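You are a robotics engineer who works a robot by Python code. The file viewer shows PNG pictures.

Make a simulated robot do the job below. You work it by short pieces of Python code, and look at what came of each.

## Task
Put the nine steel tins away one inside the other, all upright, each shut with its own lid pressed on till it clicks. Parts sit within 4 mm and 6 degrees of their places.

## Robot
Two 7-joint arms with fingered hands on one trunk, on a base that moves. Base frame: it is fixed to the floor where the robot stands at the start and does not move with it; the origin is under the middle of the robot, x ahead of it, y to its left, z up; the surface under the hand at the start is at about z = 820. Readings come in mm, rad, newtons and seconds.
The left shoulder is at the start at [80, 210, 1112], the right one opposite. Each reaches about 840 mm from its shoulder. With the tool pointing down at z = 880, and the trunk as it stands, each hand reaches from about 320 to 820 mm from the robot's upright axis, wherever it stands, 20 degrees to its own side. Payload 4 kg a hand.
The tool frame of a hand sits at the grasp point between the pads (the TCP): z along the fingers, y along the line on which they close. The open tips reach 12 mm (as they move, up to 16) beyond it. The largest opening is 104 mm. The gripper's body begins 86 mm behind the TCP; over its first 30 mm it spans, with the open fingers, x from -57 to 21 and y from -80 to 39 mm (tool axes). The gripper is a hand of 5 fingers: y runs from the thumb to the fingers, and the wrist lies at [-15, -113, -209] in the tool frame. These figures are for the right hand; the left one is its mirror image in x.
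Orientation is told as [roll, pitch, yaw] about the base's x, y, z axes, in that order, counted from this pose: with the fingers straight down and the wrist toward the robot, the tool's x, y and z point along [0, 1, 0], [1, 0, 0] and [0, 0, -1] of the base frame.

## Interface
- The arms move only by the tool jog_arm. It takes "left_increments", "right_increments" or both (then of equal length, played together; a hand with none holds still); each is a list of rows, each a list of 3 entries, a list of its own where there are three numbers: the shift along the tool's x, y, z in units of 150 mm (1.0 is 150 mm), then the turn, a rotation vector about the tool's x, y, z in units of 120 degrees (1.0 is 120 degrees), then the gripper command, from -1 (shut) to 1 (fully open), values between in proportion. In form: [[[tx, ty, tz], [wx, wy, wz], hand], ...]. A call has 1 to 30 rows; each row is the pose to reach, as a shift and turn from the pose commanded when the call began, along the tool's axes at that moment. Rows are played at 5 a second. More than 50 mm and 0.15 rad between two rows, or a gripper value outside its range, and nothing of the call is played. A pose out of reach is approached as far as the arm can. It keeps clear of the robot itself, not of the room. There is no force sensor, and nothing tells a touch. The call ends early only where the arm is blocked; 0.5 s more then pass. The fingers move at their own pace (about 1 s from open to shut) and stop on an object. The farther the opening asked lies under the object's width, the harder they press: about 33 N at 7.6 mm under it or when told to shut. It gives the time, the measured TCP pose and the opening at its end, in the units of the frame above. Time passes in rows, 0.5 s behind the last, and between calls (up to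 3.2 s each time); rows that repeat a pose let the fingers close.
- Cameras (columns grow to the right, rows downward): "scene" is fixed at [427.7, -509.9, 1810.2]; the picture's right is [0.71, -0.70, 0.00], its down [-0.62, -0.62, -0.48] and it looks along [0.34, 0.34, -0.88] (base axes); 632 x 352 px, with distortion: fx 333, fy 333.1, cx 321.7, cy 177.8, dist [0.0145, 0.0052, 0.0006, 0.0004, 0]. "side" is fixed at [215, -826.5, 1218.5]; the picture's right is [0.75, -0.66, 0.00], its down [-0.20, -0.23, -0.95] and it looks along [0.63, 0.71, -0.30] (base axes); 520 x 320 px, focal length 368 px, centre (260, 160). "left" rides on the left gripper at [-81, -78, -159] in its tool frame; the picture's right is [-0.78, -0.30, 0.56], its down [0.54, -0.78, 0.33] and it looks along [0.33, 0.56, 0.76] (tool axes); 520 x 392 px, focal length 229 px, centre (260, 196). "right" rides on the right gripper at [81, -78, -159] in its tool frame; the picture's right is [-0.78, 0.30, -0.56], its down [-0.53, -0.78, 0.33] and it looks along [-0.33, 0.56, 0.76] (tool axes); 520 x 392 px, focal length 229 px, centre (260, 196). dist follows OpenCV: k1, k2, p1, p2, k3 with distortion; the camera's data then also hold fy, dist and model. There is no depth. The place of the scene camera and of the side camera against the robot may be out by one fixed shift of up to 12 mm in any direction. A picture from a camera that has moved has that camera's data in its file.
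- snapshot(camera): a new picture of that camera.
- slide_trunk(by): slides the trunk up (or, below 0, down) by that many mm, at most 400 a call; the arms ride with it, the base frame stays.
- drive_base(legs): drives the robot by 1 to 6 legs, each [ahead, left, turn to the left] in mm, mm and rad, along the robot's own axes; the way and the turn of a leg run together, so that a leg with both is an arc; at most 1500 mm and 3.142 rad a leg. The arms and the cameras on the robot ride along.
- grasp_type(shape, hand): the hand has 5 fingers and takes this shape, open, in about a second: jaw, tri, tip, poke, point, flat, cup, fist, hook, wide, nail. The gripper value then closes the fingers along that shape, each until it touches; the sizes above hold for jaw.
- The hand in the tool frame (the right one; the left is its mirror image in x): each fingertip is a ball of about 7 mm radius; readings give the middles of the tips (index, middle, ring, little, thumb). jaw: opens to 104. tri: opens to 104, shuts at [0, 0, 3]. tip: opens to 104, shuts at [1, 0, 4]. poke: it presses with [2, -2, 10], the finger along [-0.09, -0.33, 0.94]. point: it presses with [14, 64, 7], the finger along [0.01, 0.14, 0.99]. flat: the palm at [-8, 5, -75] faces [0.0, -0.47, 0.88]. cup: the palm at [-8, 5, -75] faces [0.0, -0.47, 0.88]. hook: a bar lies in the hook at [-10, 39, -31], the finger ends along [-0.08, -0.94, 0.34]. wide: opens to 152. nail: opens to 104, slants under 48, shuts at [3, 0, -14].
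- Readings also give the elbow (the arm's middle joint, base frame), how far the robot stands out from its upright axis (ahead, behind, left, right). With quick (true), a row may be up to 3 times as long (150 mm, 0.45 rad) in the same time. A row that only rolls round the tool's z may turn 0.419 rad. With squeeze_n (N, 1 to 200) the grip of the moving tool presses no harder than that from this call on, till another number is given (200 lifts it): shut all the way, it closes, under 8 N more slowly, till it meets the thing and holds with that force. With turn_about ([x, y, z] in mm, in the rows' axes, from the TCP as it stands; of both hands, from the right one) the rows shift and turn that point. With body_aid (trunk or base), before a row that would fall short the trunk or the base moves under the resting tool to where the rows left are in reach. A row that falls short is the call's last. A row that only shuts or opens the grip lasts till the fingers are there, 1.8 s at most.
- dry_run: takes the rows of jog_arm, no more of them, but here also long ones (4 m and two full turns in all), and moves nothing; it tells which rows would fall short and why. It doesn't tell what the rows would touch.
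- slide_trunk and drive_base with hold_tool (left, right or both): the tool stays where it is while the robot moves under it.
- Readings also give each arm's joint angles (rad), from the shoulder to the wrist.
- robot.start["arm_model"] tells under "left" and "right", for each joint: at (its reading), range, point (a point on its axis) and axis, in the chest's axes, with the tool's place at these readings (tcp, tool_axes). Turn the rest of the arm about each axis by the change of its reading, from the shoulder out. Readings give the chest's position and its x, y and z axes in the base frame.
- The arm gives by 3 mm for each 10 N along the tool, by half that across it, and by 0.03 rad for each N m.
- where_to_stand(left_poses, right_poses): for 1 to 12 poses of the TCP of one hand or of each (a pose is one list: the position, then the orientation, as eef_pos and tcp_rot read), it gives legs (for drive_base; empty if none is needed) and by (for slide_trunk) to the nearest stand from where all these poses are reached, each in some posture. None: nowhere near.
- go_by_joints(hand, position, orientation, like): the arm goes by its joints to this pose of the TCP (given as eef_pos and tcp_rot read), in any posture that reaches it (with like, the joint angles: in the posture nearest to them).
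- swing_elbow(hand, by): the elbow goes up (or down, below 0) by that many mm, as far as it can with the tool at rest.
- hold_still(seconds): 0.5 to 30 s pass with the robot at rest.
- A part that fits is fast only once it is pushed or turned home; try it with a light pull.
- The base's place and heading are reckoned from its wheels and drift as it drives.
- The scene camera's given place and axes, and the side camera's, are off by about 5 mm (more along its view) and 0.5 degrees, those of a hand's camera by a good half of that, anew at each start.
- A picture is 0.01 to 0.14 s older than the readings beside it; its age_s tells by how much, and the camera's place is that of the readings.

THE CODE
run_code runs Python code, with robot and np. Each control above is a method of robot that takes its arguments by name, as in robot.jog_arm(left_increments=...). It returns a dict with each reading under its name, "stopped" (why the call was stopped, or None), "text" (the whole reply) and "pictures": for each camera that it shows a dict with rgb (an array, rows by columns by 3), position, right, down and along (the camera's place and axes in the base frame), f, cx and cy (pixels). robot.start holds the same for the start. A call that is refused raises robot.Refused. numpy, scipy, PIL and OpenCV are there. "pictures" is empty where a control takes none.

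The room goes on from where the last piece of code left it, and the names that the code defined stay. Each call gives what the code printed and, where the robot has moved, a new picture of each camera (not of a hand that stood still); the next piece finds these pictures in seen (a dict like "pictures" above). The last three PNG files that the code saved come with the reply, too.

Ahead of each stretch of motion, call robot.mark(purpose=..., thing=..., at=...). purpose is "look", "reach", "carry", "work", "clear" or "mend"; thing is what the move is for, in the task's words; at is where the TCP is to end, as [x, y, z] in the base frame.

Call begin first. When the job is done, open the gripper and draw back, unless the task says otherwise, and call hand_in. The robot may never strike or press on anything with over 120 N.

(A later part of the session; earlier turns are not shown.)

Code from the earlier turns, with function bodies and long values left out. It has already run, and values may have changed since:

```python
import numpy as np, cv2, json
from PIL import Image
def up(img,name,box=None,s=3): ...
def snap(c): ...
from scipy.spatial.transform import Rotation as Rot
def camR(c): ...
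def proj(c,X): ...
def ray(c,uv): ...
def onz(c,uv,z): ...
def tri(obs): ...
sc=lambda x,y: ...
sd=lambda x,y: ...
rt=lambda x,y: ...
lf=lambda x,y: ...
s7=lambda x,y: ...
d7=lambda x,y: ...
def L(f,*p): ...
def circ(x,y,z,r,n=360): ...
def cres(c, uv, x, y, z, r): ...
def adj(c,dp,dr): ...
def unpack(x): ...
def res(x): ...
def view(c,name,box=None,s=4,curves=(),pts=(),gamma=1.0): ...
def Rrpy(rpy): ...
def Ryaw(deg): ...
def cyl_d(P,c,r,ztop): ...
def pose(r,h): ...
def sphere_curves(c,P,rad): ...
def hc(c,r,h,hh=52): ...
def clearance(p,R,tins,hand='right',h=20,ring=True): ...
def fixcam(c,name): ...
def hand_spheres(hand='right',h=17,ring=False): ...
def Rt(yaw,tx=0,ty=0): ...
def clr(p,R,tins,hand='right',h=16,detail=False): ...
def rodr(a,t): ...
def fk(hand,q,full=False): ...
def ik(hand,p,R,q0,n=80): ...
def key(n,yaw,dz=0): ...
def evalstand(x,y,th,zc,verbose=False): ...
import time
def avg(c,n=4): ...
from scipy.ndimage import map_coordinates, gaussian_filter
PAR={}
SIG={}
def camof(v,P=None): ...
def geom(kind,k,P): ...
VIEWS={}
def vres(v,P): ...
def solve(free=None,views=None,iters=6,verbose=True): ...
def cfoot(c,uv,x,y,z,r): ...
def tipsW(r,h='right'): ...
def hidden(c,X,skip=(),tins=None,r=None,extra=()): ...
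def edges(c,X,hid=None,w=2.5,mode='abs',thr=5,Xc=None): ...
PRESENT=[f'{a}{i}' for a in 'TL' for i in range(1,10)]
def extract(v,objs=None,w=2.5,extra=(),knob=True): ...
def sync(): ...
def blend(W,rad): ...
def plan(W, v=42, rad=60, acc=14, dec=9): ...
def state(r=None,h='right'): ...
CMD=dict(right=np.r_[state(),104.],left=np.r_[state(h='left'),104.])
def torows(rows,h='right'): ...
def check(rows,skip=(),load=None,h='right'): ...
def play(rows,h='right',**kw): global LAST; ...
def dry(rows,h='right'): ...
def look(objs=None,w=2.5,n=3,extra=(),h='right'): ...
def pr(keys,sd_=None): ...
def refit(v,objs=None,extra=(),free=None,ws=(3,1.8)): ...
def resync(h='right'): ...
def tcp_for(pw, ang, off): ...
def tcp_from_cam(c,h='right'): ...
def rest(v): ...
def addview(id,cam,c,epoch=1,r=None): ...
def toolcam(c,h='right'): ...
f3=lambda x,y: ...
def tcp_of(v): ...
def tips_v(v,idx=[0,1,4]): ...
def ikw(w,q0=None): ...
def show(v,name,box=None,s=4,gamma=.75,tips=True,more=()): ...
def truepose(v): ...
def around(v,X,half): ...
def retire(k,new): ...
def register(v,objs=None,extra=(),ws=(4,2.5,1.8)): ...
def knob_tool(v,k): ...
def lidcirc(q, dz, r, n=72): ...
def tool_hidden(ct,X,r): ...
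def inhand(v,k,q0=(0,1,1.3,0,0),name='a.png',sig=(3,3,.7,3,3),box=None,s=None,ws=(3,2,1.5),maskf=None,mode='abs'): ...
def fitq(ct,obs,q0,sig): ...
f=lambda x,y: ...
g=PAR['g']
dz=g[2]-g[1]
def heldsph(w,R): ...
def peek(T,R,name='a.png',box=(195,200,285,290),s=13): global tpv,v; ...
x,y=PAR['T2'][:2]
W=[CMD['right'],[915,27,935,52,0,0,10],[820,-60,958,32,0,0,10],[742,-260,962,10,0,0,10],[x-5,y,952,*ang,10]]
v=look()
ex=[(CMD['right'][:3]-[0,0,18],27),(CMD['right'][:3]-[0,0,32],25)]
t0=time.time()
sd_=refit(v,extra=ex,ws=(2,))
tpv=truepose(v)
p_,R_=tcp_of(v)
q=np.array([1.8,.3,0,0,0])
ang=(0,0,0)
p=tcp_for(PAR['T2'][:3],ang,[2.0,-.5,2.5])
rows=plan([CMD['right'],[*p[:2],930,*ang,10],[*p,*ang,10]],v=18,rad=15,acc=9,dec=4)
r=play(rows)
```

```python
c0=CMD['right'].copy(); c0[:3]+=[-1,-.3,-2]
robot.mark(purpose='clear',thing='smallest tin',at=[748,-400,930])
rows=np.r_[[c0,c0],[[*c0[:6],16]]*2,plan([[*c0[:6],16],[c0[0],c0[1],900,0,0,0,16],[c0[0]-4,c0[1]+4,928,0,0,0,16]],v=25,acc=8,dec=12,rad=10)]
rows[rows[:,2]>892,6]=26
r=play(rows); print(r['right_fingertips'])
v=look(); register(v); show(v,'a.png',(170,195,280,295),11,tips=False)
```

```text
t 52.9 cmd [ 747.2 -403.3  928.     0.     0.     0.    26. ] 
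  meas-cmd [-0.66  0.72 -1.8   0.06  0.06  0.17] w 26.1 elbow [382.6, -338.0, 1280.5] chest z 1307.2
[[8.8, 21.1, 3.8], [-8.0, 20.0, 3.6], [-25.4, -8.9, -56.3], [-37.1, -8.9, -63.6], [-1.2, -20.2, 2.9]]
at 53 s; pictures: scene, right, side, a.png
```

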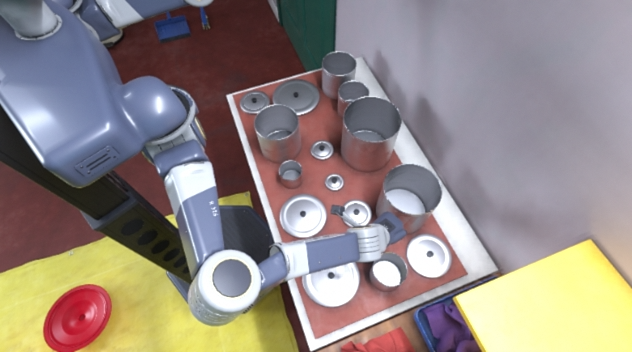

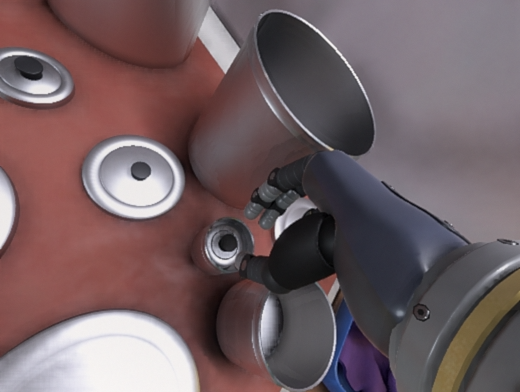

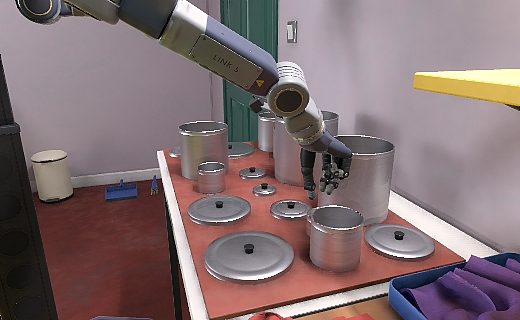

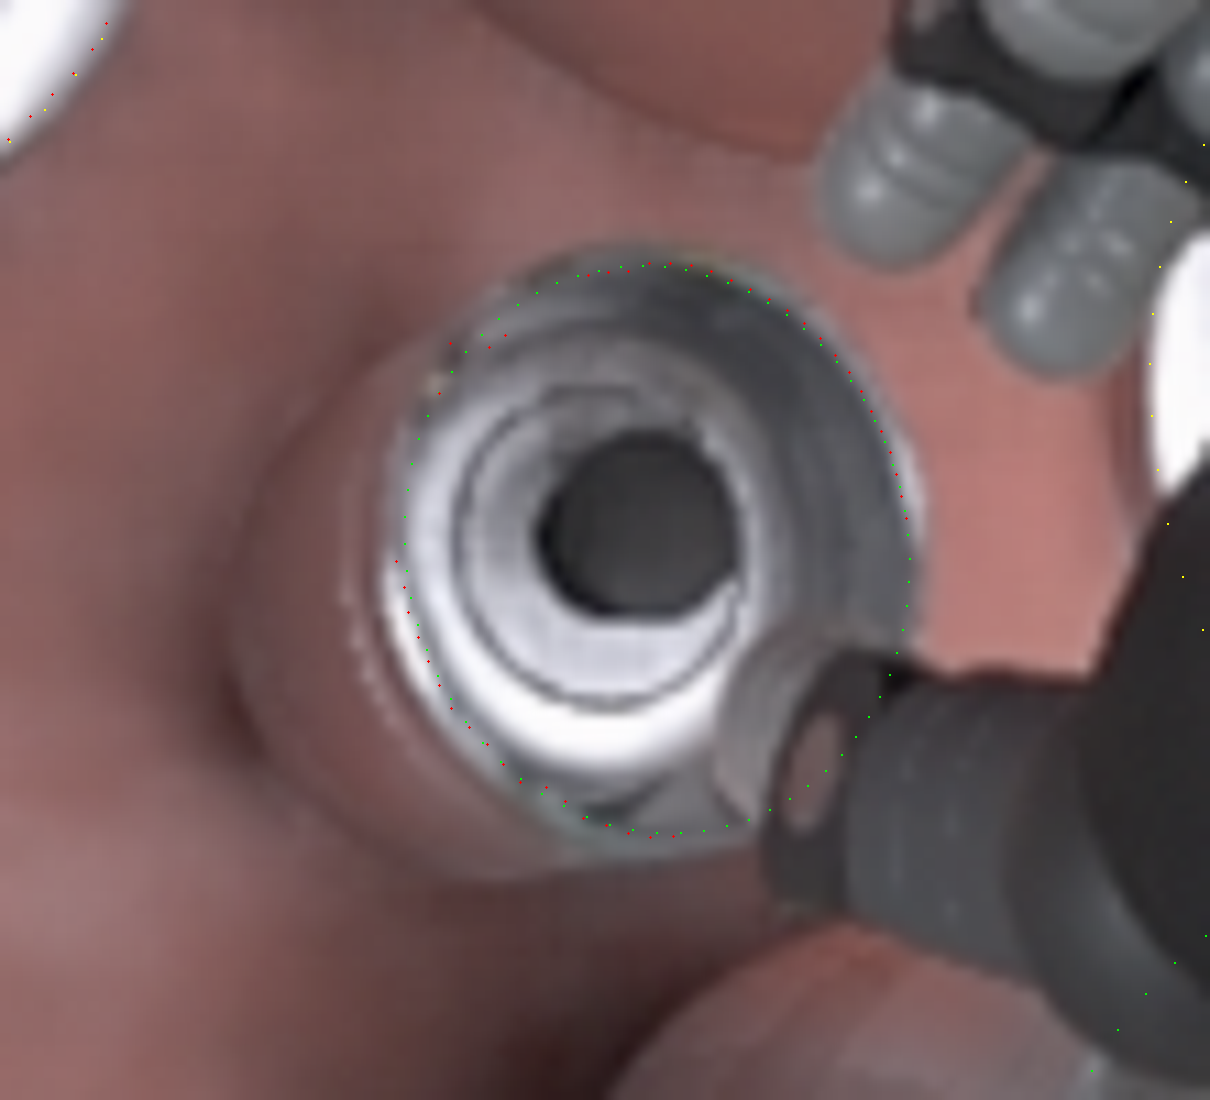

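```python
sd_=refit(v,ws=(1.8,)); pr(['T2','L2'])
print('inner knob vs tin',onz(camof(v),[[170+648/11,195+525/11]],872.3)[0][:2]-PAR['T2'][:2])
def setcmd(a=.7):
    global tpv
    tpv=truepose(v); CMD['right'][:3]=(1-a)*CMD['right'][:3]+a*tpv[:3]
def KT(k): return np.r_[PAR[k][:2],PAR['g'][0]+PAR['g'][2]]
setcmd(); ang=(0,0,0); p=tcp_for(KT('L2'),ang,[.5,.3,13])
robot.mark(purpose='reach',thing='lid of the second tin',at=[*KT('L2').round().tolist()])
rows=plan([CMD['right'],[745,-330,935,*ang,26],[p[0]-5,p[1]-10,915,*ang,26],[*p,*ang,26]],v=42,rad=45,dec=7); print(check(rows))
r=play(rows)
def hoverlook(k):
    global v,tpv
    v=look(); register(v,[o for o in PRESENT if o!=k]); show(v,'b.png',None,2)
    extract(v,[k],w=3); refit(v,ws=(1.8,),free=[v['id'],k]+[o for o in PRESENT if o!=k]); tpv=truepose(v)
    print(k,PAR[k].round(1),'true-cmd',(tpv-CMD['right'][:6]).round(1),'knob in tool',knob_tool(v,k).round(1))
    show(v,'a.png',(185,180,305,300),9)
hoverlook('L2')
```

```text
view px 0.22088330505880308 {'rimT2': 44, 'rimT4': 44, 'rimT8': 84, 'lidL2': 39, 'knobL2': 12, 'lidL4': 90, 'knobL4': 14, 'lidL7': 11, 'lidL8': 31}
T2 [ 751.5 -405.3  876.5   26.2] 
L2 [ 813.8 -167.7   29.7] 
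inner knob vs tin [1.637 1.16 ]
11 rows; hand clearance (np.float64(9.4), 'T8', (-8, 46, -38)) at row 1
t 56.2 cmd [ 813.5 -168.2  865.6    0.     0.     0.    26. ] 
  meas-cmd [ 1.29  0.19 -0.06  0.06  0.06  0.06] w 26.1 elbow [450.8, -317.2, 1170.9] chest z 1306.9
view px 0.23039844738591592 {'rimT3': 29, 'rimT8': 16, 'rimT9': 42, 'lidL3': 90, 'knobL3': 16, 'lidL4': 41, 'lidL7': 25, 'lidL2': 47, 'knobL2': 10}
L2 [ 813.8 -167.4   30. ] true-cmd [ 0.6 -0.7  0.8  0.1 -0.   0. ] knob in tool [ 1.4 -0.3 13.8]
at 56 s; pictures: scene, right, side, b.png, a.png
```

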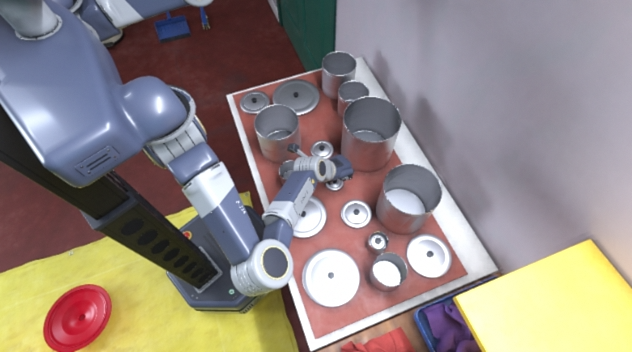

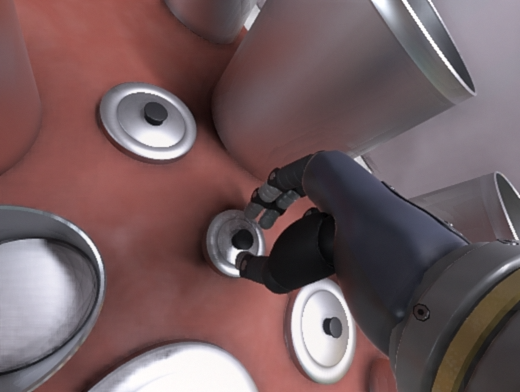

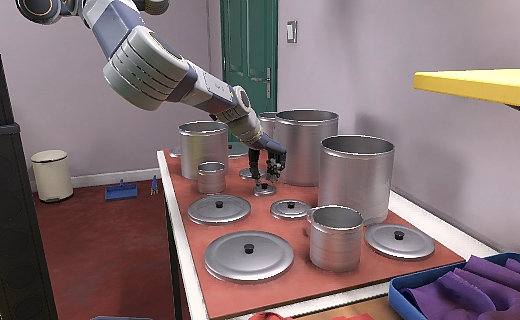

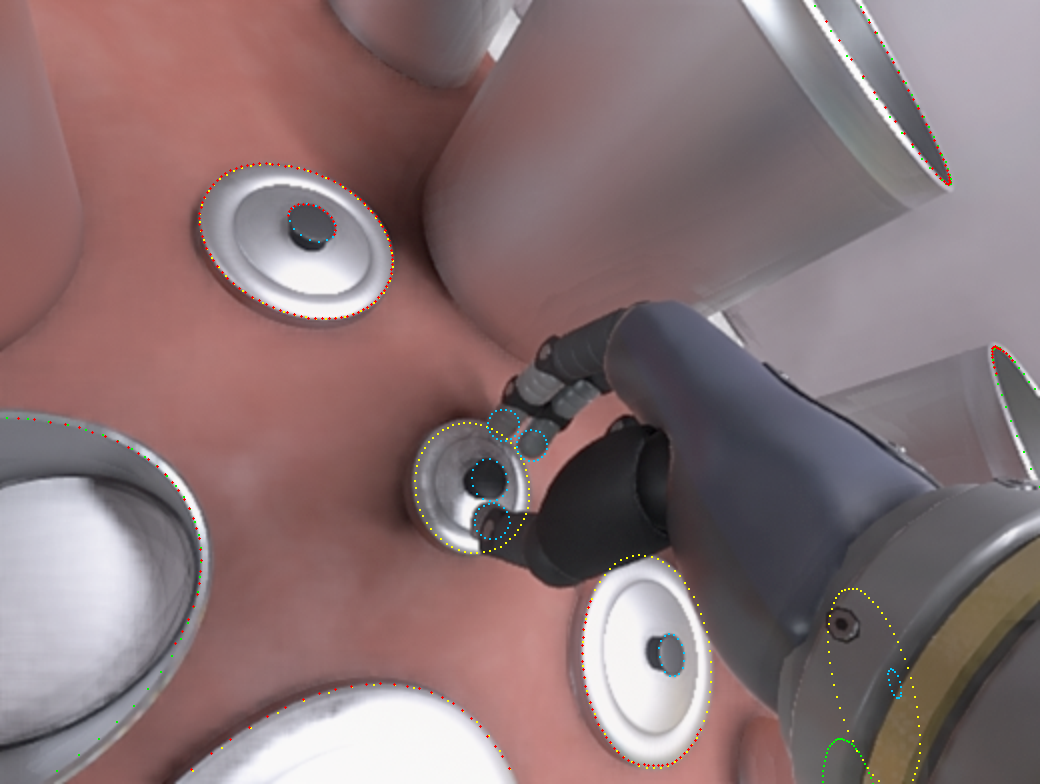

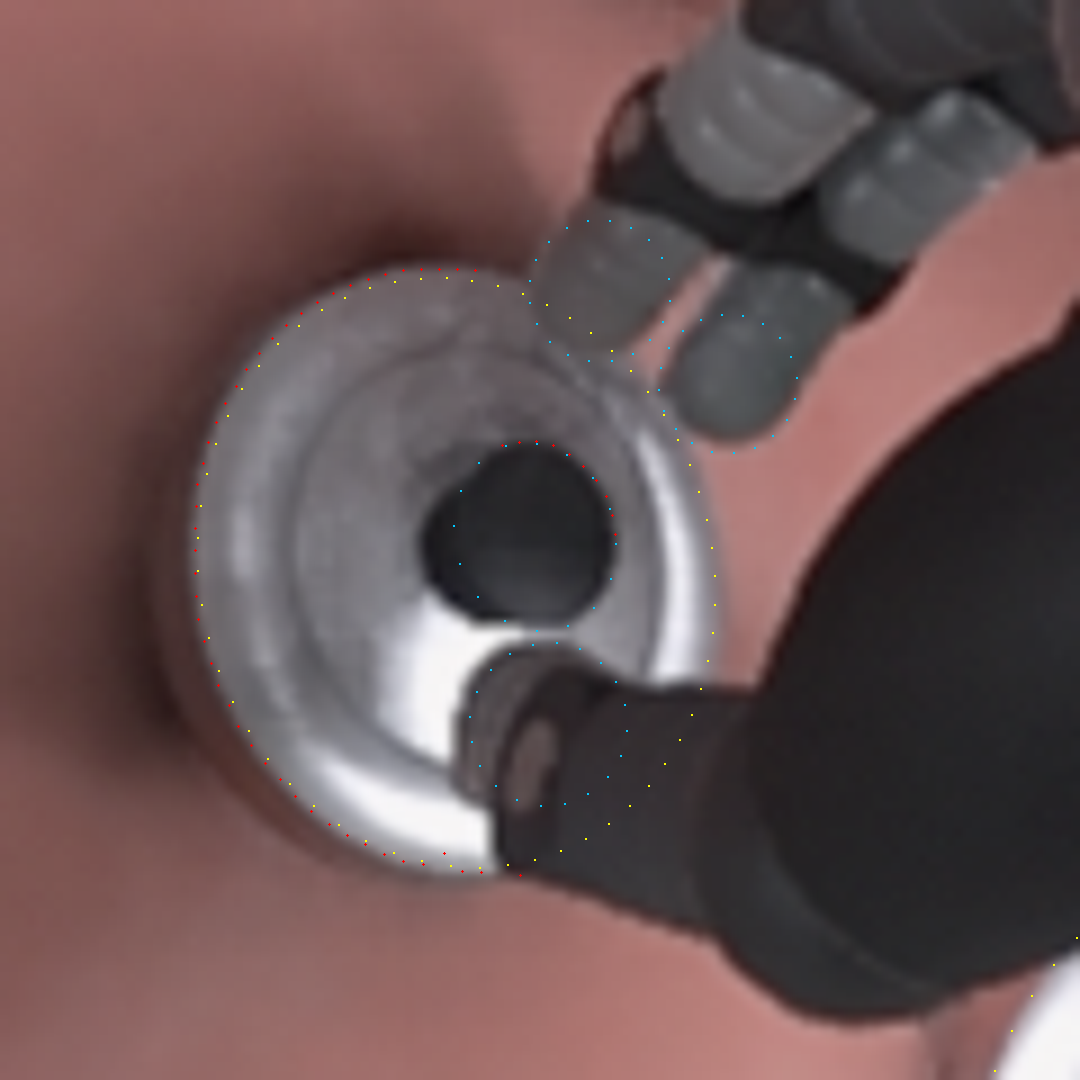

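```python
def pick(k,ang,wclose=10,lift=12,off=(.5,.3)):
    setcmd(1.); p=tcp_for(KT(k),ang,[*off,1.4]); w0=CMD['right'][6]
    rows=plan([CMD['right'],[*p[:2],p[2]+6,*ang,w0],[*p,*ang,w0]],v=10,rad=4,dec=4,acc=8)
    rows=np.r_[rows,[[*p,*ang,wclose]],[[*p[:2],p[2]+d_,*ang,wclose] for d_ in (.8,1.0)]]
    r=play(rows); print(r['right_fingertips'])
    if not 9<r['right_width']<15: print('NOT GRIPPED'); return False
    robot.mark(purpose='carry',thing='lid '+k[1]+' (counted from the smallest)',at=[*p[:2].round().tolist(),round(p[2]+lift)])
    r=play(np.array([[*p[:2],p[2]+d_,*ang,wclose] for d_ in (-2,-3.5,-2,2,lift*.6,lift)])); print(r['right_fingertips']); return True
ok=pick('L2',ang)
PRESENT.remove('L2'); v=look(); register(v,extra=heldsph(CMD['right'],32)); tpv=truepose(v); print((tpv-CMD['right'][:6]).round(1))
q=inhand(v,'L2',q0=(1,.3,.3,0,0),sig=(3,3,.7,1.5,1.5))
```

```text
t 58.5 cmd [ 813.5 -167.9  855.     0.     0.     0.    10. ] 
  meas-cmd [ 0.26 -0.45  0.54  0.06  0.06  0.06] w 12.4 elbow [447.9, -315.2, 1164.2] chest z 1305.7
[[8.4, 12.6, 4.3], [-9.1, 13.9, 3.9], [-24.9, -7.9, -63.2], [-36.2, -7.4, -69.2], [0.0, -11.7, 1.7]]
t 60.2 cmd [ 813.5 -167.9  866.     0.     0.     0.    10. ] 
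  meas-cmd [ 1.36  0.65 -1.36  0.06  0.06  0.06] w 12.4 elbow [453.1, -321.0, 1168.4] chest z 1305.7
[[10.1, 11.6, 2.5], [-9.3, 13.0, 2.8], [-24.4, -3.2, -65.7], [-36.8, -6.0, -71.5], [0.2, -13.0, 2.0]]
[ 0.3 -0.1 -0.7  0.1 -0.1  0.1]
in hand [ 0.68  1.01  0.3  -4.99  1.98] +- [0.3 0.3 0.7 2.  2.4] edge centre [ 1.11  2.08 12.59] n 39
at 60 s; pictures: scene, right, side, a.png
```

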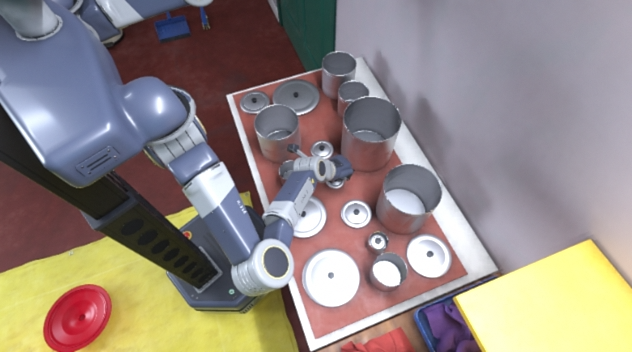

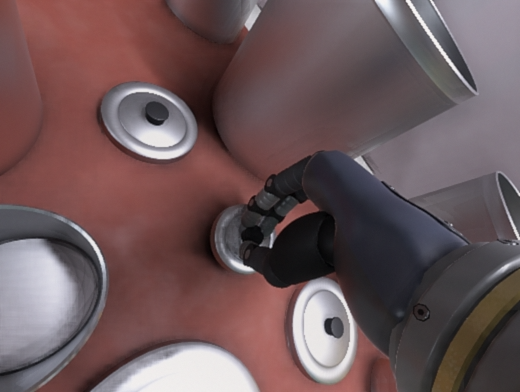

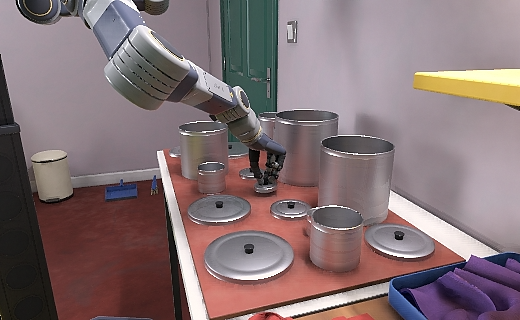

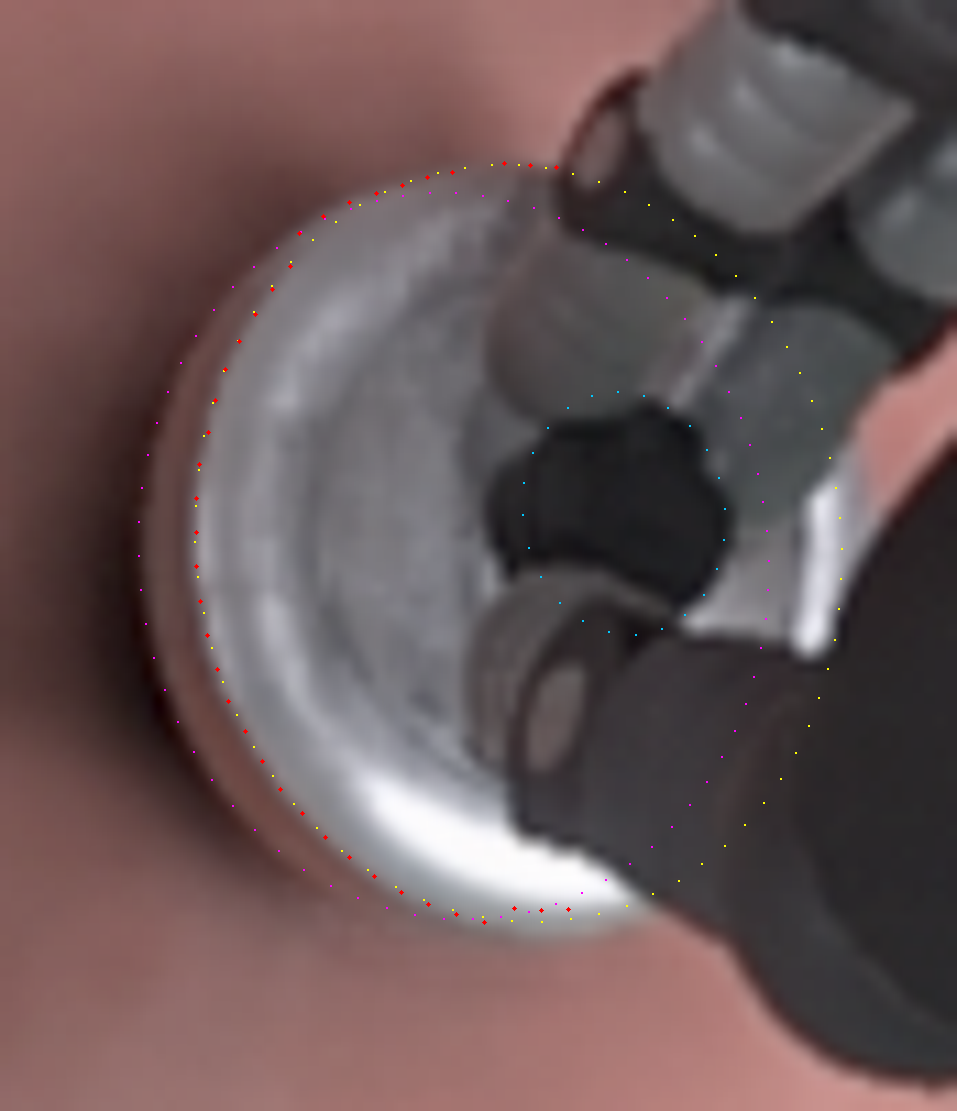

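```python
def edges(c,X,hid=None,w=2.5,mode='abs',thr=5):
    img=c['rgb'].astype(float); q=(X-c['position'])@camR(c)[2]
    if (q<20).any(): return np.zeros((0,2))
    p=proj(c,X); t=np.roll(p,-1,0)-np.roll(p,1,0); t/=np.linalg.norm(t,axis=1)[:,None]; n=np.c_[t[:,1],-t[:,0]]
    n*=np.sign((n*(p-p.mean(0))).sum(1))[:,None]
    ok=(p[:,0]>4)&(p[:,0]<img.shape[1]-4)&(p[:,1]>4)&(p[:,1]<img.shape[0]-4)
    if hid is not None: ok&=~hid
    s=np.arange(-w-.5,w+.51,.1); I=np.where(ok)[0]
    if len(I)==0: return np.zeros((0,2))
    Q=p[I,None,None]+s[None,:,None,None]*n[I,None,None]+np.array([-.8,0,.8])[None,None,:,None]*t[I,None,None]-.5
    pr_=np.stack([map_coordinates(img[...,ch],[Q[...,1],Q[...,0]],order=1,mode='nearest').mean(2) for ch in range(3)],-1)
    if mode=='chroma':
        ch=(pr_[...,0]-pr_[...,1:].mean(-1))/(pr_.mean(-1)+15)*150; G=ch[:,10:]-ch[:,:-10]; thr=7
    else:
        d=pr_[:,10:]-pr_[:,:-10]; G={'abs':np.linalg.norm(d,axis=2)/1.73,'up':d.mean(2),'down':-d.mean(2)}[mode]
    ss=s[5:-5]; out=[]
    for i,g_ in zip(I,G):
        j=(g_*np.exp(-.5*(ss/w)**2)).argmax()
        if g_[j]<thr or j<2 or j>len(g_)-3: continue
        lo,hi=max(0,j-7),min(len(g_),j+8); ww=np.maximum(g_[lo:hi]-.6*g_[j],0)
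        out.append(p[i]+n[i]*(ww@ss[lo:hi])/ww.sum())
    return np.array(out).reshape(-1,2)
PAR['g']=np.r_[PAR['g'][:4],2.3,.5]
_geom=geom
def geom(kind,k,P):
    if kind=='rimo': t=P[k]; return t[0],t[1],t[2]-P['g'][5],t[3]+P['g'][4]
    return _geom(kind,k,P)
def extract(v,objs=None,w=2.5,extra=None,knob=True):
    c=camof(v)
    if extra is not None and len(extra): v['extra']=extra
    extra=v.get('extra',())
    for k in (objs or v.get('present') or PRESENT):
        for kind in (['rim','rimo'] if k[0]=='T' else ['lid','knob']):
            g=geom(kind,k,PAR); dist=np.linalg.norm(np.array(g[:3])-c['position']); rp=g[3]*c['f']/dist
            if (kind=='knob' and rp<4) or (kind=='rimo' and dist>420): continue
            X=circ(*g,int(np.clip(rp*3,24,90))); hid=hidden(c,X,skip=[k],tins=v.get('present'),r=v['r'],extra=extra)
            if kind=='knob':
                d=(c['position']-np.array(g[:3])); el=np.arctan2(d[2],np.hypot(*d[:2])); u=d[:2]/np.hypot(*d[:2])
                hid|=((X[:,:2]-g[:2])@u>g[3]*.25)&(el<np.radians(80))
            if kind=='lid': hid|=hidden(c,X,tins=[],extra=[(np.array(geom('kc',k,PAR)),12)])
            e=edges(c,X,hid,w,{'rim':'up','rimo':'chroma','lid':'chroma','knob':'up'}[kind])
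            if len(e)>=8: v['obs'][(kind,k)]=(e,.5)
            else: v['obs'].pop((kind,k),None)
            if kind=='knob' and len(e)>=8: v['obs'].pop(('kc',k),None)
    v.setdefault('present',list(PRESENT))
# keep only views that add something to the map
for n in ['right8','right9','right10','right11','right12','right14','right15','right16','right17','right19','right5']:
    if n in VIEWS: VIEWS.pop(n); PAR.pop(n); SIG.pop(n)
print(list(VIEWS))
for it in range(2):
    for n,vv in VIEWS.items():
        if vv['cam'] in('left','right') and n!='tool':
            ks=sorted({k for _,k in vv['obs'] if k[0] in 'TL'}); extract(vv,ks,w=2.2)
    sd_=solve(iters=3)
sync(); pr(['m_right','g']+[f'T{i}' for i in range(1,10)]+[f'L{i}' for i in range(1,10)],sd_)
show(VIEWS['right20'],'a.png',(70,125,280,295),6,tips=False); show(VIEWS['right21'],'b.png',(0,70,360,392),4,tips=False)
```

```text
['scene0', 'side0', 'left0', 'right0', 'right1', 'left1', 'right2', 'side1', 'right3', 'tool', 'right4', 'right6', 'side2', 'right7', 'right13', 'right18', 'right20', 'right21', 'right22']
median px 0.21
median px 0.2
m_right [ 1.27   1.78  -0.699 -0.001 -0.006 -0.002] [0.372 0.408 0.728 0.001 0.001 0.001]
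g [828.9  10.5  23.2   9.2   2.5   0.7] [1.4 1.1 1.1 0.  0.  0.1]
T1 [918.3  33.3 855.2  17.8] [0.5 0.5 0.8 0.1]
T2 [ 751.4 -405.9  876.3   26.2] [0.7 0.7 0.9 0.1]
T3 [722.  -60.2 894.8  34.4] [0.5 0.5 0.9 0.1]
T4 [ 700.8 -481.4  915.7   43. ] [0.7 0.8 0.8 0.2]
T5 [1078.1    0.1  934.    51.7] [0.6 0.5 0.7 0.1]
T6 [1126.5  119.6  954.4   59.8] [0.7 0.6 0.7 0.2]
T7 [783.5  64.  973.5  68.4] [0.6 0.6 0.9 0.2]
T8 [ 888.5 -386.6  993.1   76.6] [0.6 0.6 0.7 0.2]
T9 [ 981.1 -157.  1012.5   85.1] [0.5 0.5 0.7 0.2]
L1 [955.2   2.9  23.3] [0.5 0.5 0.1]
L2 [ 813.9 -167.5   31.2] [0.5 0.5 0.1]
L3 [874.5 -48.   40.1] [0.5 0.4 0.1]
L4 [ 782.3 -294.3   48.5] [0.5 0.6 0.1]
L5 [844.8 287.7  56.8] [0.7 0.7 0.2]
L6 [ 837.1 -532.6   66.3] [1.1 0.9 0.5]
L7 [ 659.6 -181.4   74. ] [0.6 0.6 0.2]
L8 [ 588.4 -374.9   82.3] [0.7 0.7 0.2]
L9 [975.6 196.9  91.1] [0.6 0.6 0.2]
at 60 s; pictures: a.png, b.png
```

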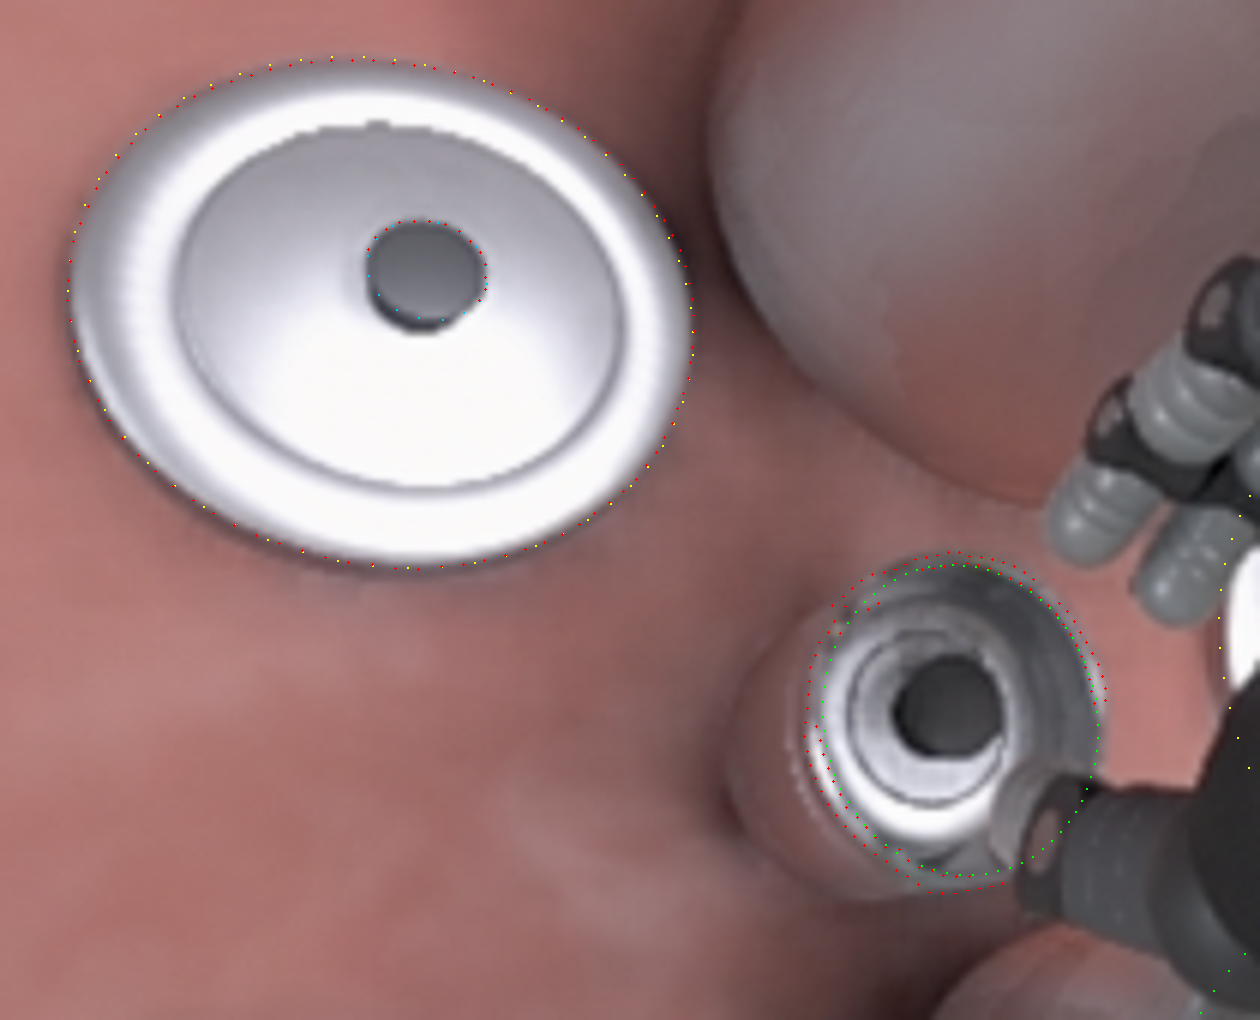

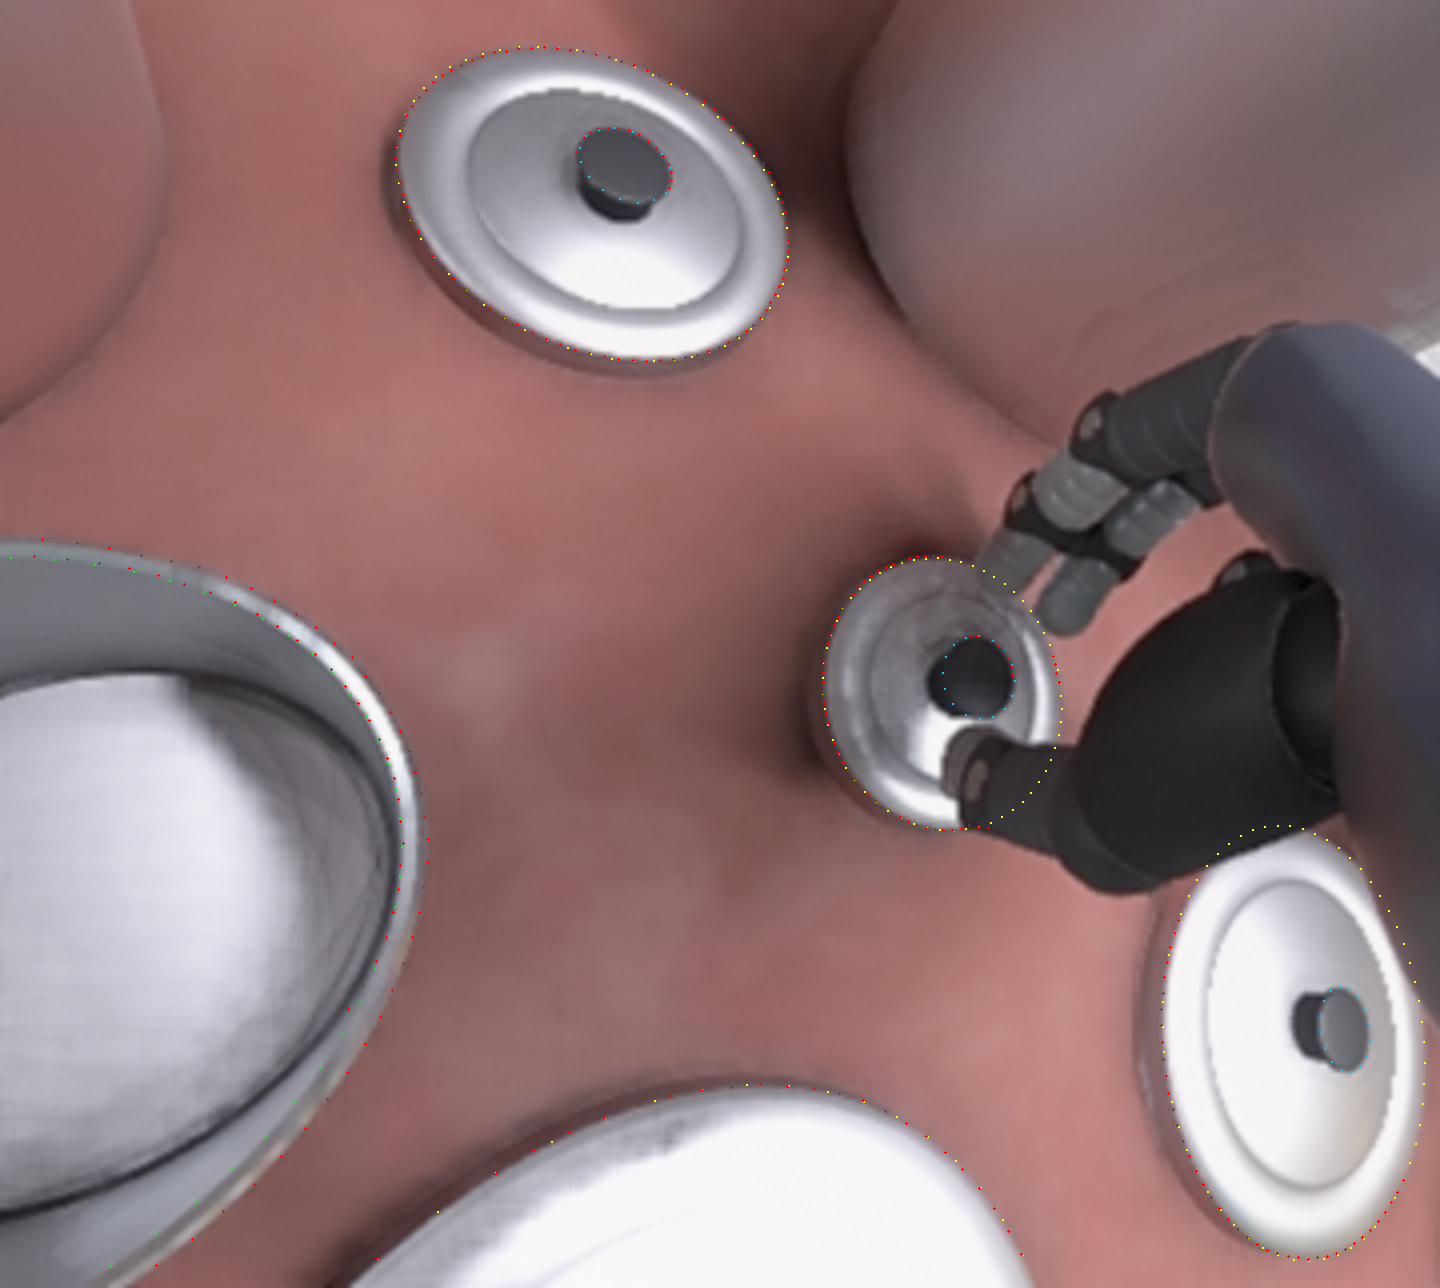

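```python
MEAN={}
for i in range(1,10):
    MEAN[f'T{i}']=np.array([0,0,855.5+19.65*(i-1),17.72+8.42*(i-1)]); SIG[f'T{i}']=np.array([1e5,1e5,.4,.08])
    MEAN[f'L{i}']=np.array([0,0,23.2+8.42*(i-1)]); SIG[f'L{i}']=np.array([1e5,1e5,.08])
import inspect
def solve(free=None,views=None,iters=6,verbose=True):
    views=[VIEWS[i] for i in (views or VIEWS)]; free=free or list(PAR)
    idx={}; n=0
    for k in free: idx[k]=np.arange(n,n+len(PAR[k])); n+=len(PAR[k])
    for it in range(iters):
        H=np.eye(n)*1e-6; b=np.zeros(n); tot=[]
        for k in free:
            if k in SIG: H[idx[k],idx[k]]+=1/SIG[k]**2; b[idx[k]]+=(PAR[k]-MEAN.get(k,0))/SIG[k]**2
        for v in views:
            camk=[k for k in ['m_'+v['cam'],v['id'],'shift','drift'] if k in idx]
            c0=camof(v); cs=[]
            for k in camk:
                for j in range(len(PAR[k])):
                    e=1e-5 if (j>=3 or (k=='drift' and j==2)) else 1e-2
                    P=dict(PAR); P[k]=PAR[k].copy(); P[k][j]+=e; cs.append((idx[k][j],e,camof(v,P)))
            for (kind,k),(uv,s) in v['obs'].items():
                if not cs and k not in idx and 'g' not in idx: continue
                if kind in('kc','corner'): F=lambda c,P:(proj(c,geom(kind,k,P))[0]-uv)/s
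                elif kind=='pt': F=lambda c,P:(proj(c,uv[0])-uv[1]).ravel()/s
                else:
                    a,nrm=cfoot(c0,uv,*geom(kind,k,PAR))
                    def F(c,P):
                        x,y,z,rr=geom(kind,k,P); return ((proj(c,np.c_[x+rr*np.cos(a),y+rr*np.sin(a),np.full(len(a),z)])-uv)*nrm).sum(1)/s
                r0=F(c0,PAR); cols=[]; J=[]
                for i,e,cc in cs: cols.append(i); J.append((F(cc,PAR)-r0)/e)
                for kk in (k,'g'):
                    if kk in idx and kind!='pt':
                        for j in range(len(PAR[kk])):
                            P=dict(PAR); P[kk]=PAR[kk].copy(); P[kk][j]+=1e-2; cols.append(idx[kk][j]); J.append((F(c0,P)-r0)/1e-2)
                if not cols: continue
                J=np.array(J).T; w=1/(1+(r0/1.5)**2) if it>0 else 1/np.sqrt(1+r0**2)
                w=w*min(1,12/len(r0)); H[np.ix_(cols,cols)]+=J.T@(J*w[:,None]); b[cols]+=J.T@(w*r0); tot.append(r0*s)
        d=-np.linalg.solve(H,b)
        for k in free: PAR[k]=PAR[k]+d[idx[k]]
    cov=np.linalg.inv(H); sd_={k:np.sqrt(np.diag(cov)[idx[k]]) for k in free}
    if verbose: print('median px',np.median(np.abs(np.concatenate(tot))).round(2))
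    return sd_
sd_=solve(iters=4); sync()
for k in ['m_right','g','T1','T2','T3','T4','L2']: print(k,PAR[k].round(3))
def inhand(v,k,q0=(1,.3,.3,0,0),name='a.png',sig=(3,3,.7,2,2),ws=(3.5,2,1.5),maskf=None):
    ct=camof(dict(cam='right',c=toolcam(v['c']))); g=PAR['g']; R=MEAN[k][2]; q=np.array(q0,float); dz=g[2]-g[1]
    for w in ws:
        X=lidcirc(q,dz,R,int(np.clip(R*2.5,90,180))); uv=proj(ct,X)
        hid=HANDMASK[uv[:,1].clip(0,391).astype(int),uv[:,0].clip(0,519).astype(int)]>0
        if maskf: hid|=maskf(uv)
        obs=[(edges(ct,X,hid,w,'chroma'),dz,R,.4)]
        X=lidcirc(q,0,g[3],48); uv=proj(ct,X); d=uv-uv.mean(0); a=np.degrees(np.arctan2(d[:,1],d[:,0]))
        e=edges(ct,X,~((a>-5)&(a<55)),min(w,2),'up')
        if len(e)>2: obs.append((e,0,g[3],.8))
        X=lidcirc(q,10.5,7.3,48); uv=proj(ct,X); d=uv-uv.mean(0); a=np.degrees(np.arctan2(d[:,1],d[:,0]))%360
        e=edges(ct,X,~((a>150)&(a<205)),min(w,2),'up')
        if len(e)>2: obs.append((e,10.5,7.3,.9))
        q,sdv=fitq(ct,obs,q0,sig)
    print('in hand',q.round(2),'+-',sdv.round(1),'bottom centre',lidcirc(q,22.5,0,1)[0].round(2),'n',[len(o[0]) for o in obs])
    pp=proj(ct,lidcirc(q,dz,R+14)); box=np.r_[pp.min(0),pp.max(0)].astype(int).clip(0); s=int(1200/max(box[2]-box[0],box[3]-box[1]))
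    im=view(ct,None,box,s,[(lidcirc(q,dz,R),2),(lidcirc(q,0,g[3],24),1),(lidcirc(q,g[2],R),3)],gamma=.7)
    for o in obs:
        for a in (o[0]-box[:2])*s-.5: cv2.circle(im,(int(round(a[0])),int(round(a[1]))),2,(255,0,0),-1)
    Image.fromarray(im).save(name); return q
HANDMASK=np.zeros((392,520),np.uint8)
cv2.fillPoly(HANDMASK,[np.array([(236,216),(245,207),(245,196),(258,182),(264,172),(300,150),(330,144),(400,178),(470,235),(520,235),(520,392),(385,392),(385,360),(335,300),(330,280),(280,293),(262,283),(238,274),(234,252),(244,244),(262,240),(262,232),(243,232)],np.int32)],1)
q=inhand(v,'L2')
```

```text
median px 0.22
m_right [ 1.312  1.796 -0.264 -0.001 -0.006 -0.002]
g [828.882  10.567  23.269   9.164   2.504   0.741]
T1 [918.314  33.115 855.36   17.721]
T2 [ 751.798 -405.862  875.577   26.171]
T3 [722.211 -60.226 894.686  34.506]
T4 [ 701.039 -481.473  914.953   43.002]
L2 [ 814.013 -167.45    31.425]
in hand [-0.31  2.57  0.9   0.82  0.  ] +- [0.4 0.3 0.8 1.3 1.3] bottom centre [-0.31  2.24 23.4 ] n [39, 8, 7]
at 60 s; pictures: a.png
```

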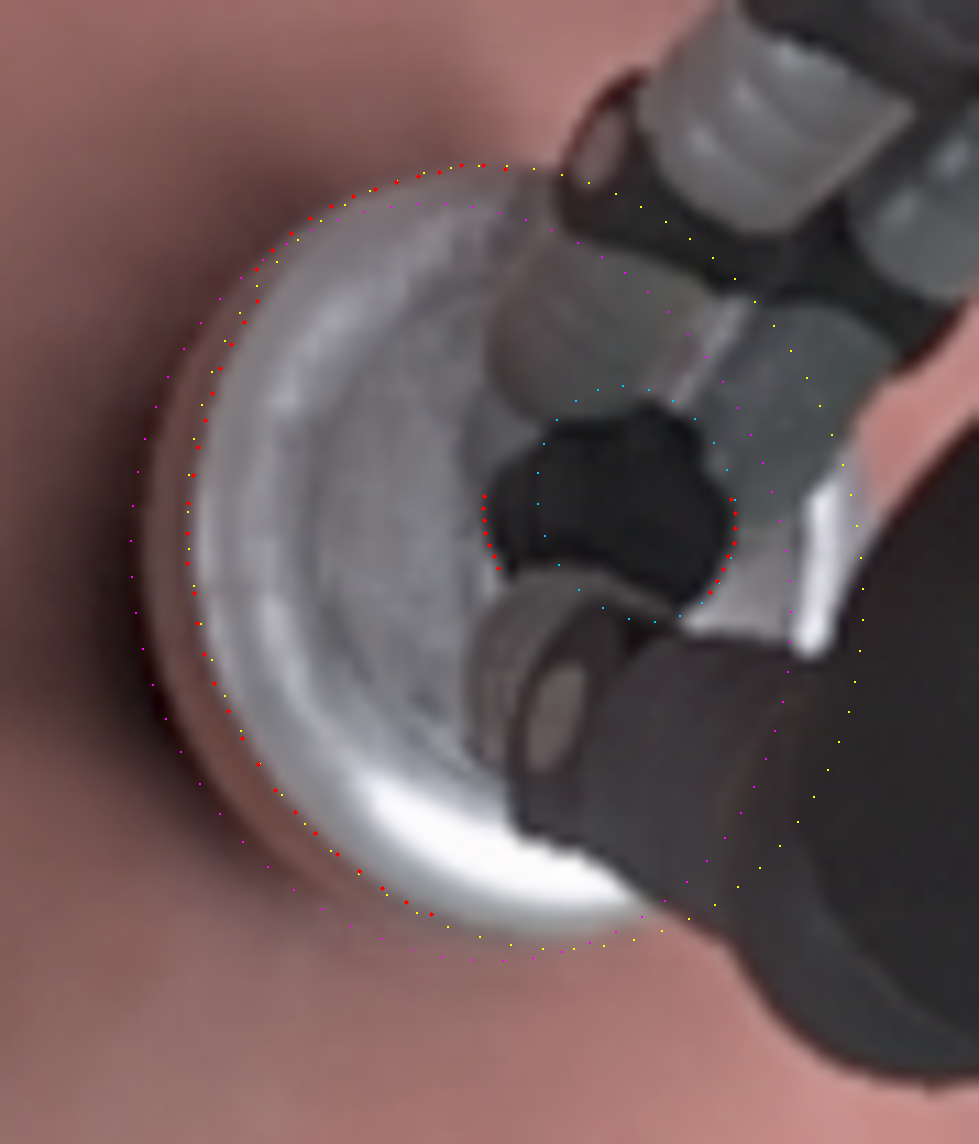

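```python
HANDMASK[:]=0
cv2.fillPoly(HANDMASK,[np.array([(237,216),(246,207),(246,197),(258,182),(264,172),(300,150),(330,144),(400,178),(470,235),(520,235),(520,392),(385,392),(385,360),(335,300),(330,280),(280,293),(264,283),(256,271),(241,265),(236,252),(244,244),(262,240),(262,232),(243,232)],np.int32)],1)
q=inhand(v,'L2'); setcmd()
robot.mark(purpose='carry',thing='lid of the second tin',at=[750,-406,890])
def lidoff(q): return lidcirc(q,22.5,0,1)[0]
ang=(2,0,0); p=tcp_for(PAR['T2'][:3]+[0,0,5],ang,lidoff(q)); c0=CMD['right']
rows=plan([c0,[c0[0]-4,c0[1]-8,905,0,0,0,10],[742,-320,932,0,0,0,10],[*p[:2],928,*ang,10],[*p,*ang,10]],v=40,rad=[30,50,18],acc=11,dec=6); print(check(rows,load=(32,24)))
r=play(rows)
def overtin(T,Lk,q0,sig=(3,3,.7,2,2)):
    global v,tpv,q
    R=MEAN[Lk][2]; w=CMD['right']; v=look()
    ex=[(w[:3]-[0,0,16]+R*.55*np.array([np.cos(a),np.sin(a),0]),R*.5+3) for a in np.arange(8)*np.pi/4]+[(w[:3]-[0,0,16],R*.6)]
    register(v,[k for k in PRESENT if k!=T],extra=ex); tpv=truepose(v); q=inhand(v,Lk,q0,name='b.png',sig=sig)
    p_,R_=tcp_of(v); lc=R_@lidoff(q)+p_; nrm=R_@Rot.from_rotvec(np.radians([q[3],q[4],0])).as_matrix()[:,2]
    print('true-cmd',(tpv-w[:6]).round(1),'lid bottom - rim',(lc-PAR[T][:3]).round(2),'tilt deg',np.degrees(nrm[:2]).round(1),'sd view',)
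    t=PAR[T]; pp=proj(camof(v),np.r_[circ(t[0],t[1],t[2]-30,t[3]+12),lidcirc(q,12,R+8)@R_.T+p_]); box=np.r_[pp.min(0),pp.max(0)].astype(int).clip(0); s=int(1200/max(box[2]-box[0],box[3]-box[1]))
    view(camof(v),'a.png',box,s,[circ(*geom('rimo',T,PAR),90),(circ(t[0],t[1],t[2]-10,t[3]+3,90),1),(circ(t[0],t[1],PAR['g'][0]+3.5,t[3]+2,90),1)],gamma=.7)
    return lc-PAR[T][:3]
e=overtin('T2','L2',q)
```

```text
in hand [-0.68  3.05  2.07 -0.29 -0.17] +- [0.4 0.3 0.8 1.2 1.3] bottom centre [-0.75  3.16 24.57] n [49, 8, 7]
13 rows; hand clearance (np.float64(11.1), 'T8', (-8, 43, -38)) at row 9; load (5.6, 'T2', 12)
t 63.6 cmd [ 748.6 -405.2  905.2    2.     0.     0.    10. ] 
  meas-cmd [ 1.69  1.12 -0.35 -0.4  -0.11  0.29] w 13.8 elbow [471.0, -349.3, 1355.0] chest z 1305.2
in hand [-0.93  3.13  2.32  0.7   0.58] +- [0.3 0.2 0.6 1.1 1.3] bottom centre [-0.7   2.86 24.82] n [47, 8, 7]
true-cmd [ 0.1  1.   0.  -0.4  0.1  0.1] lid bottom - rim [-0.27  1.03  4.78] tilt deg [-0.8  0.7] sd view
at 64 s; pictures: scene, right, side, b.png, a.png
```

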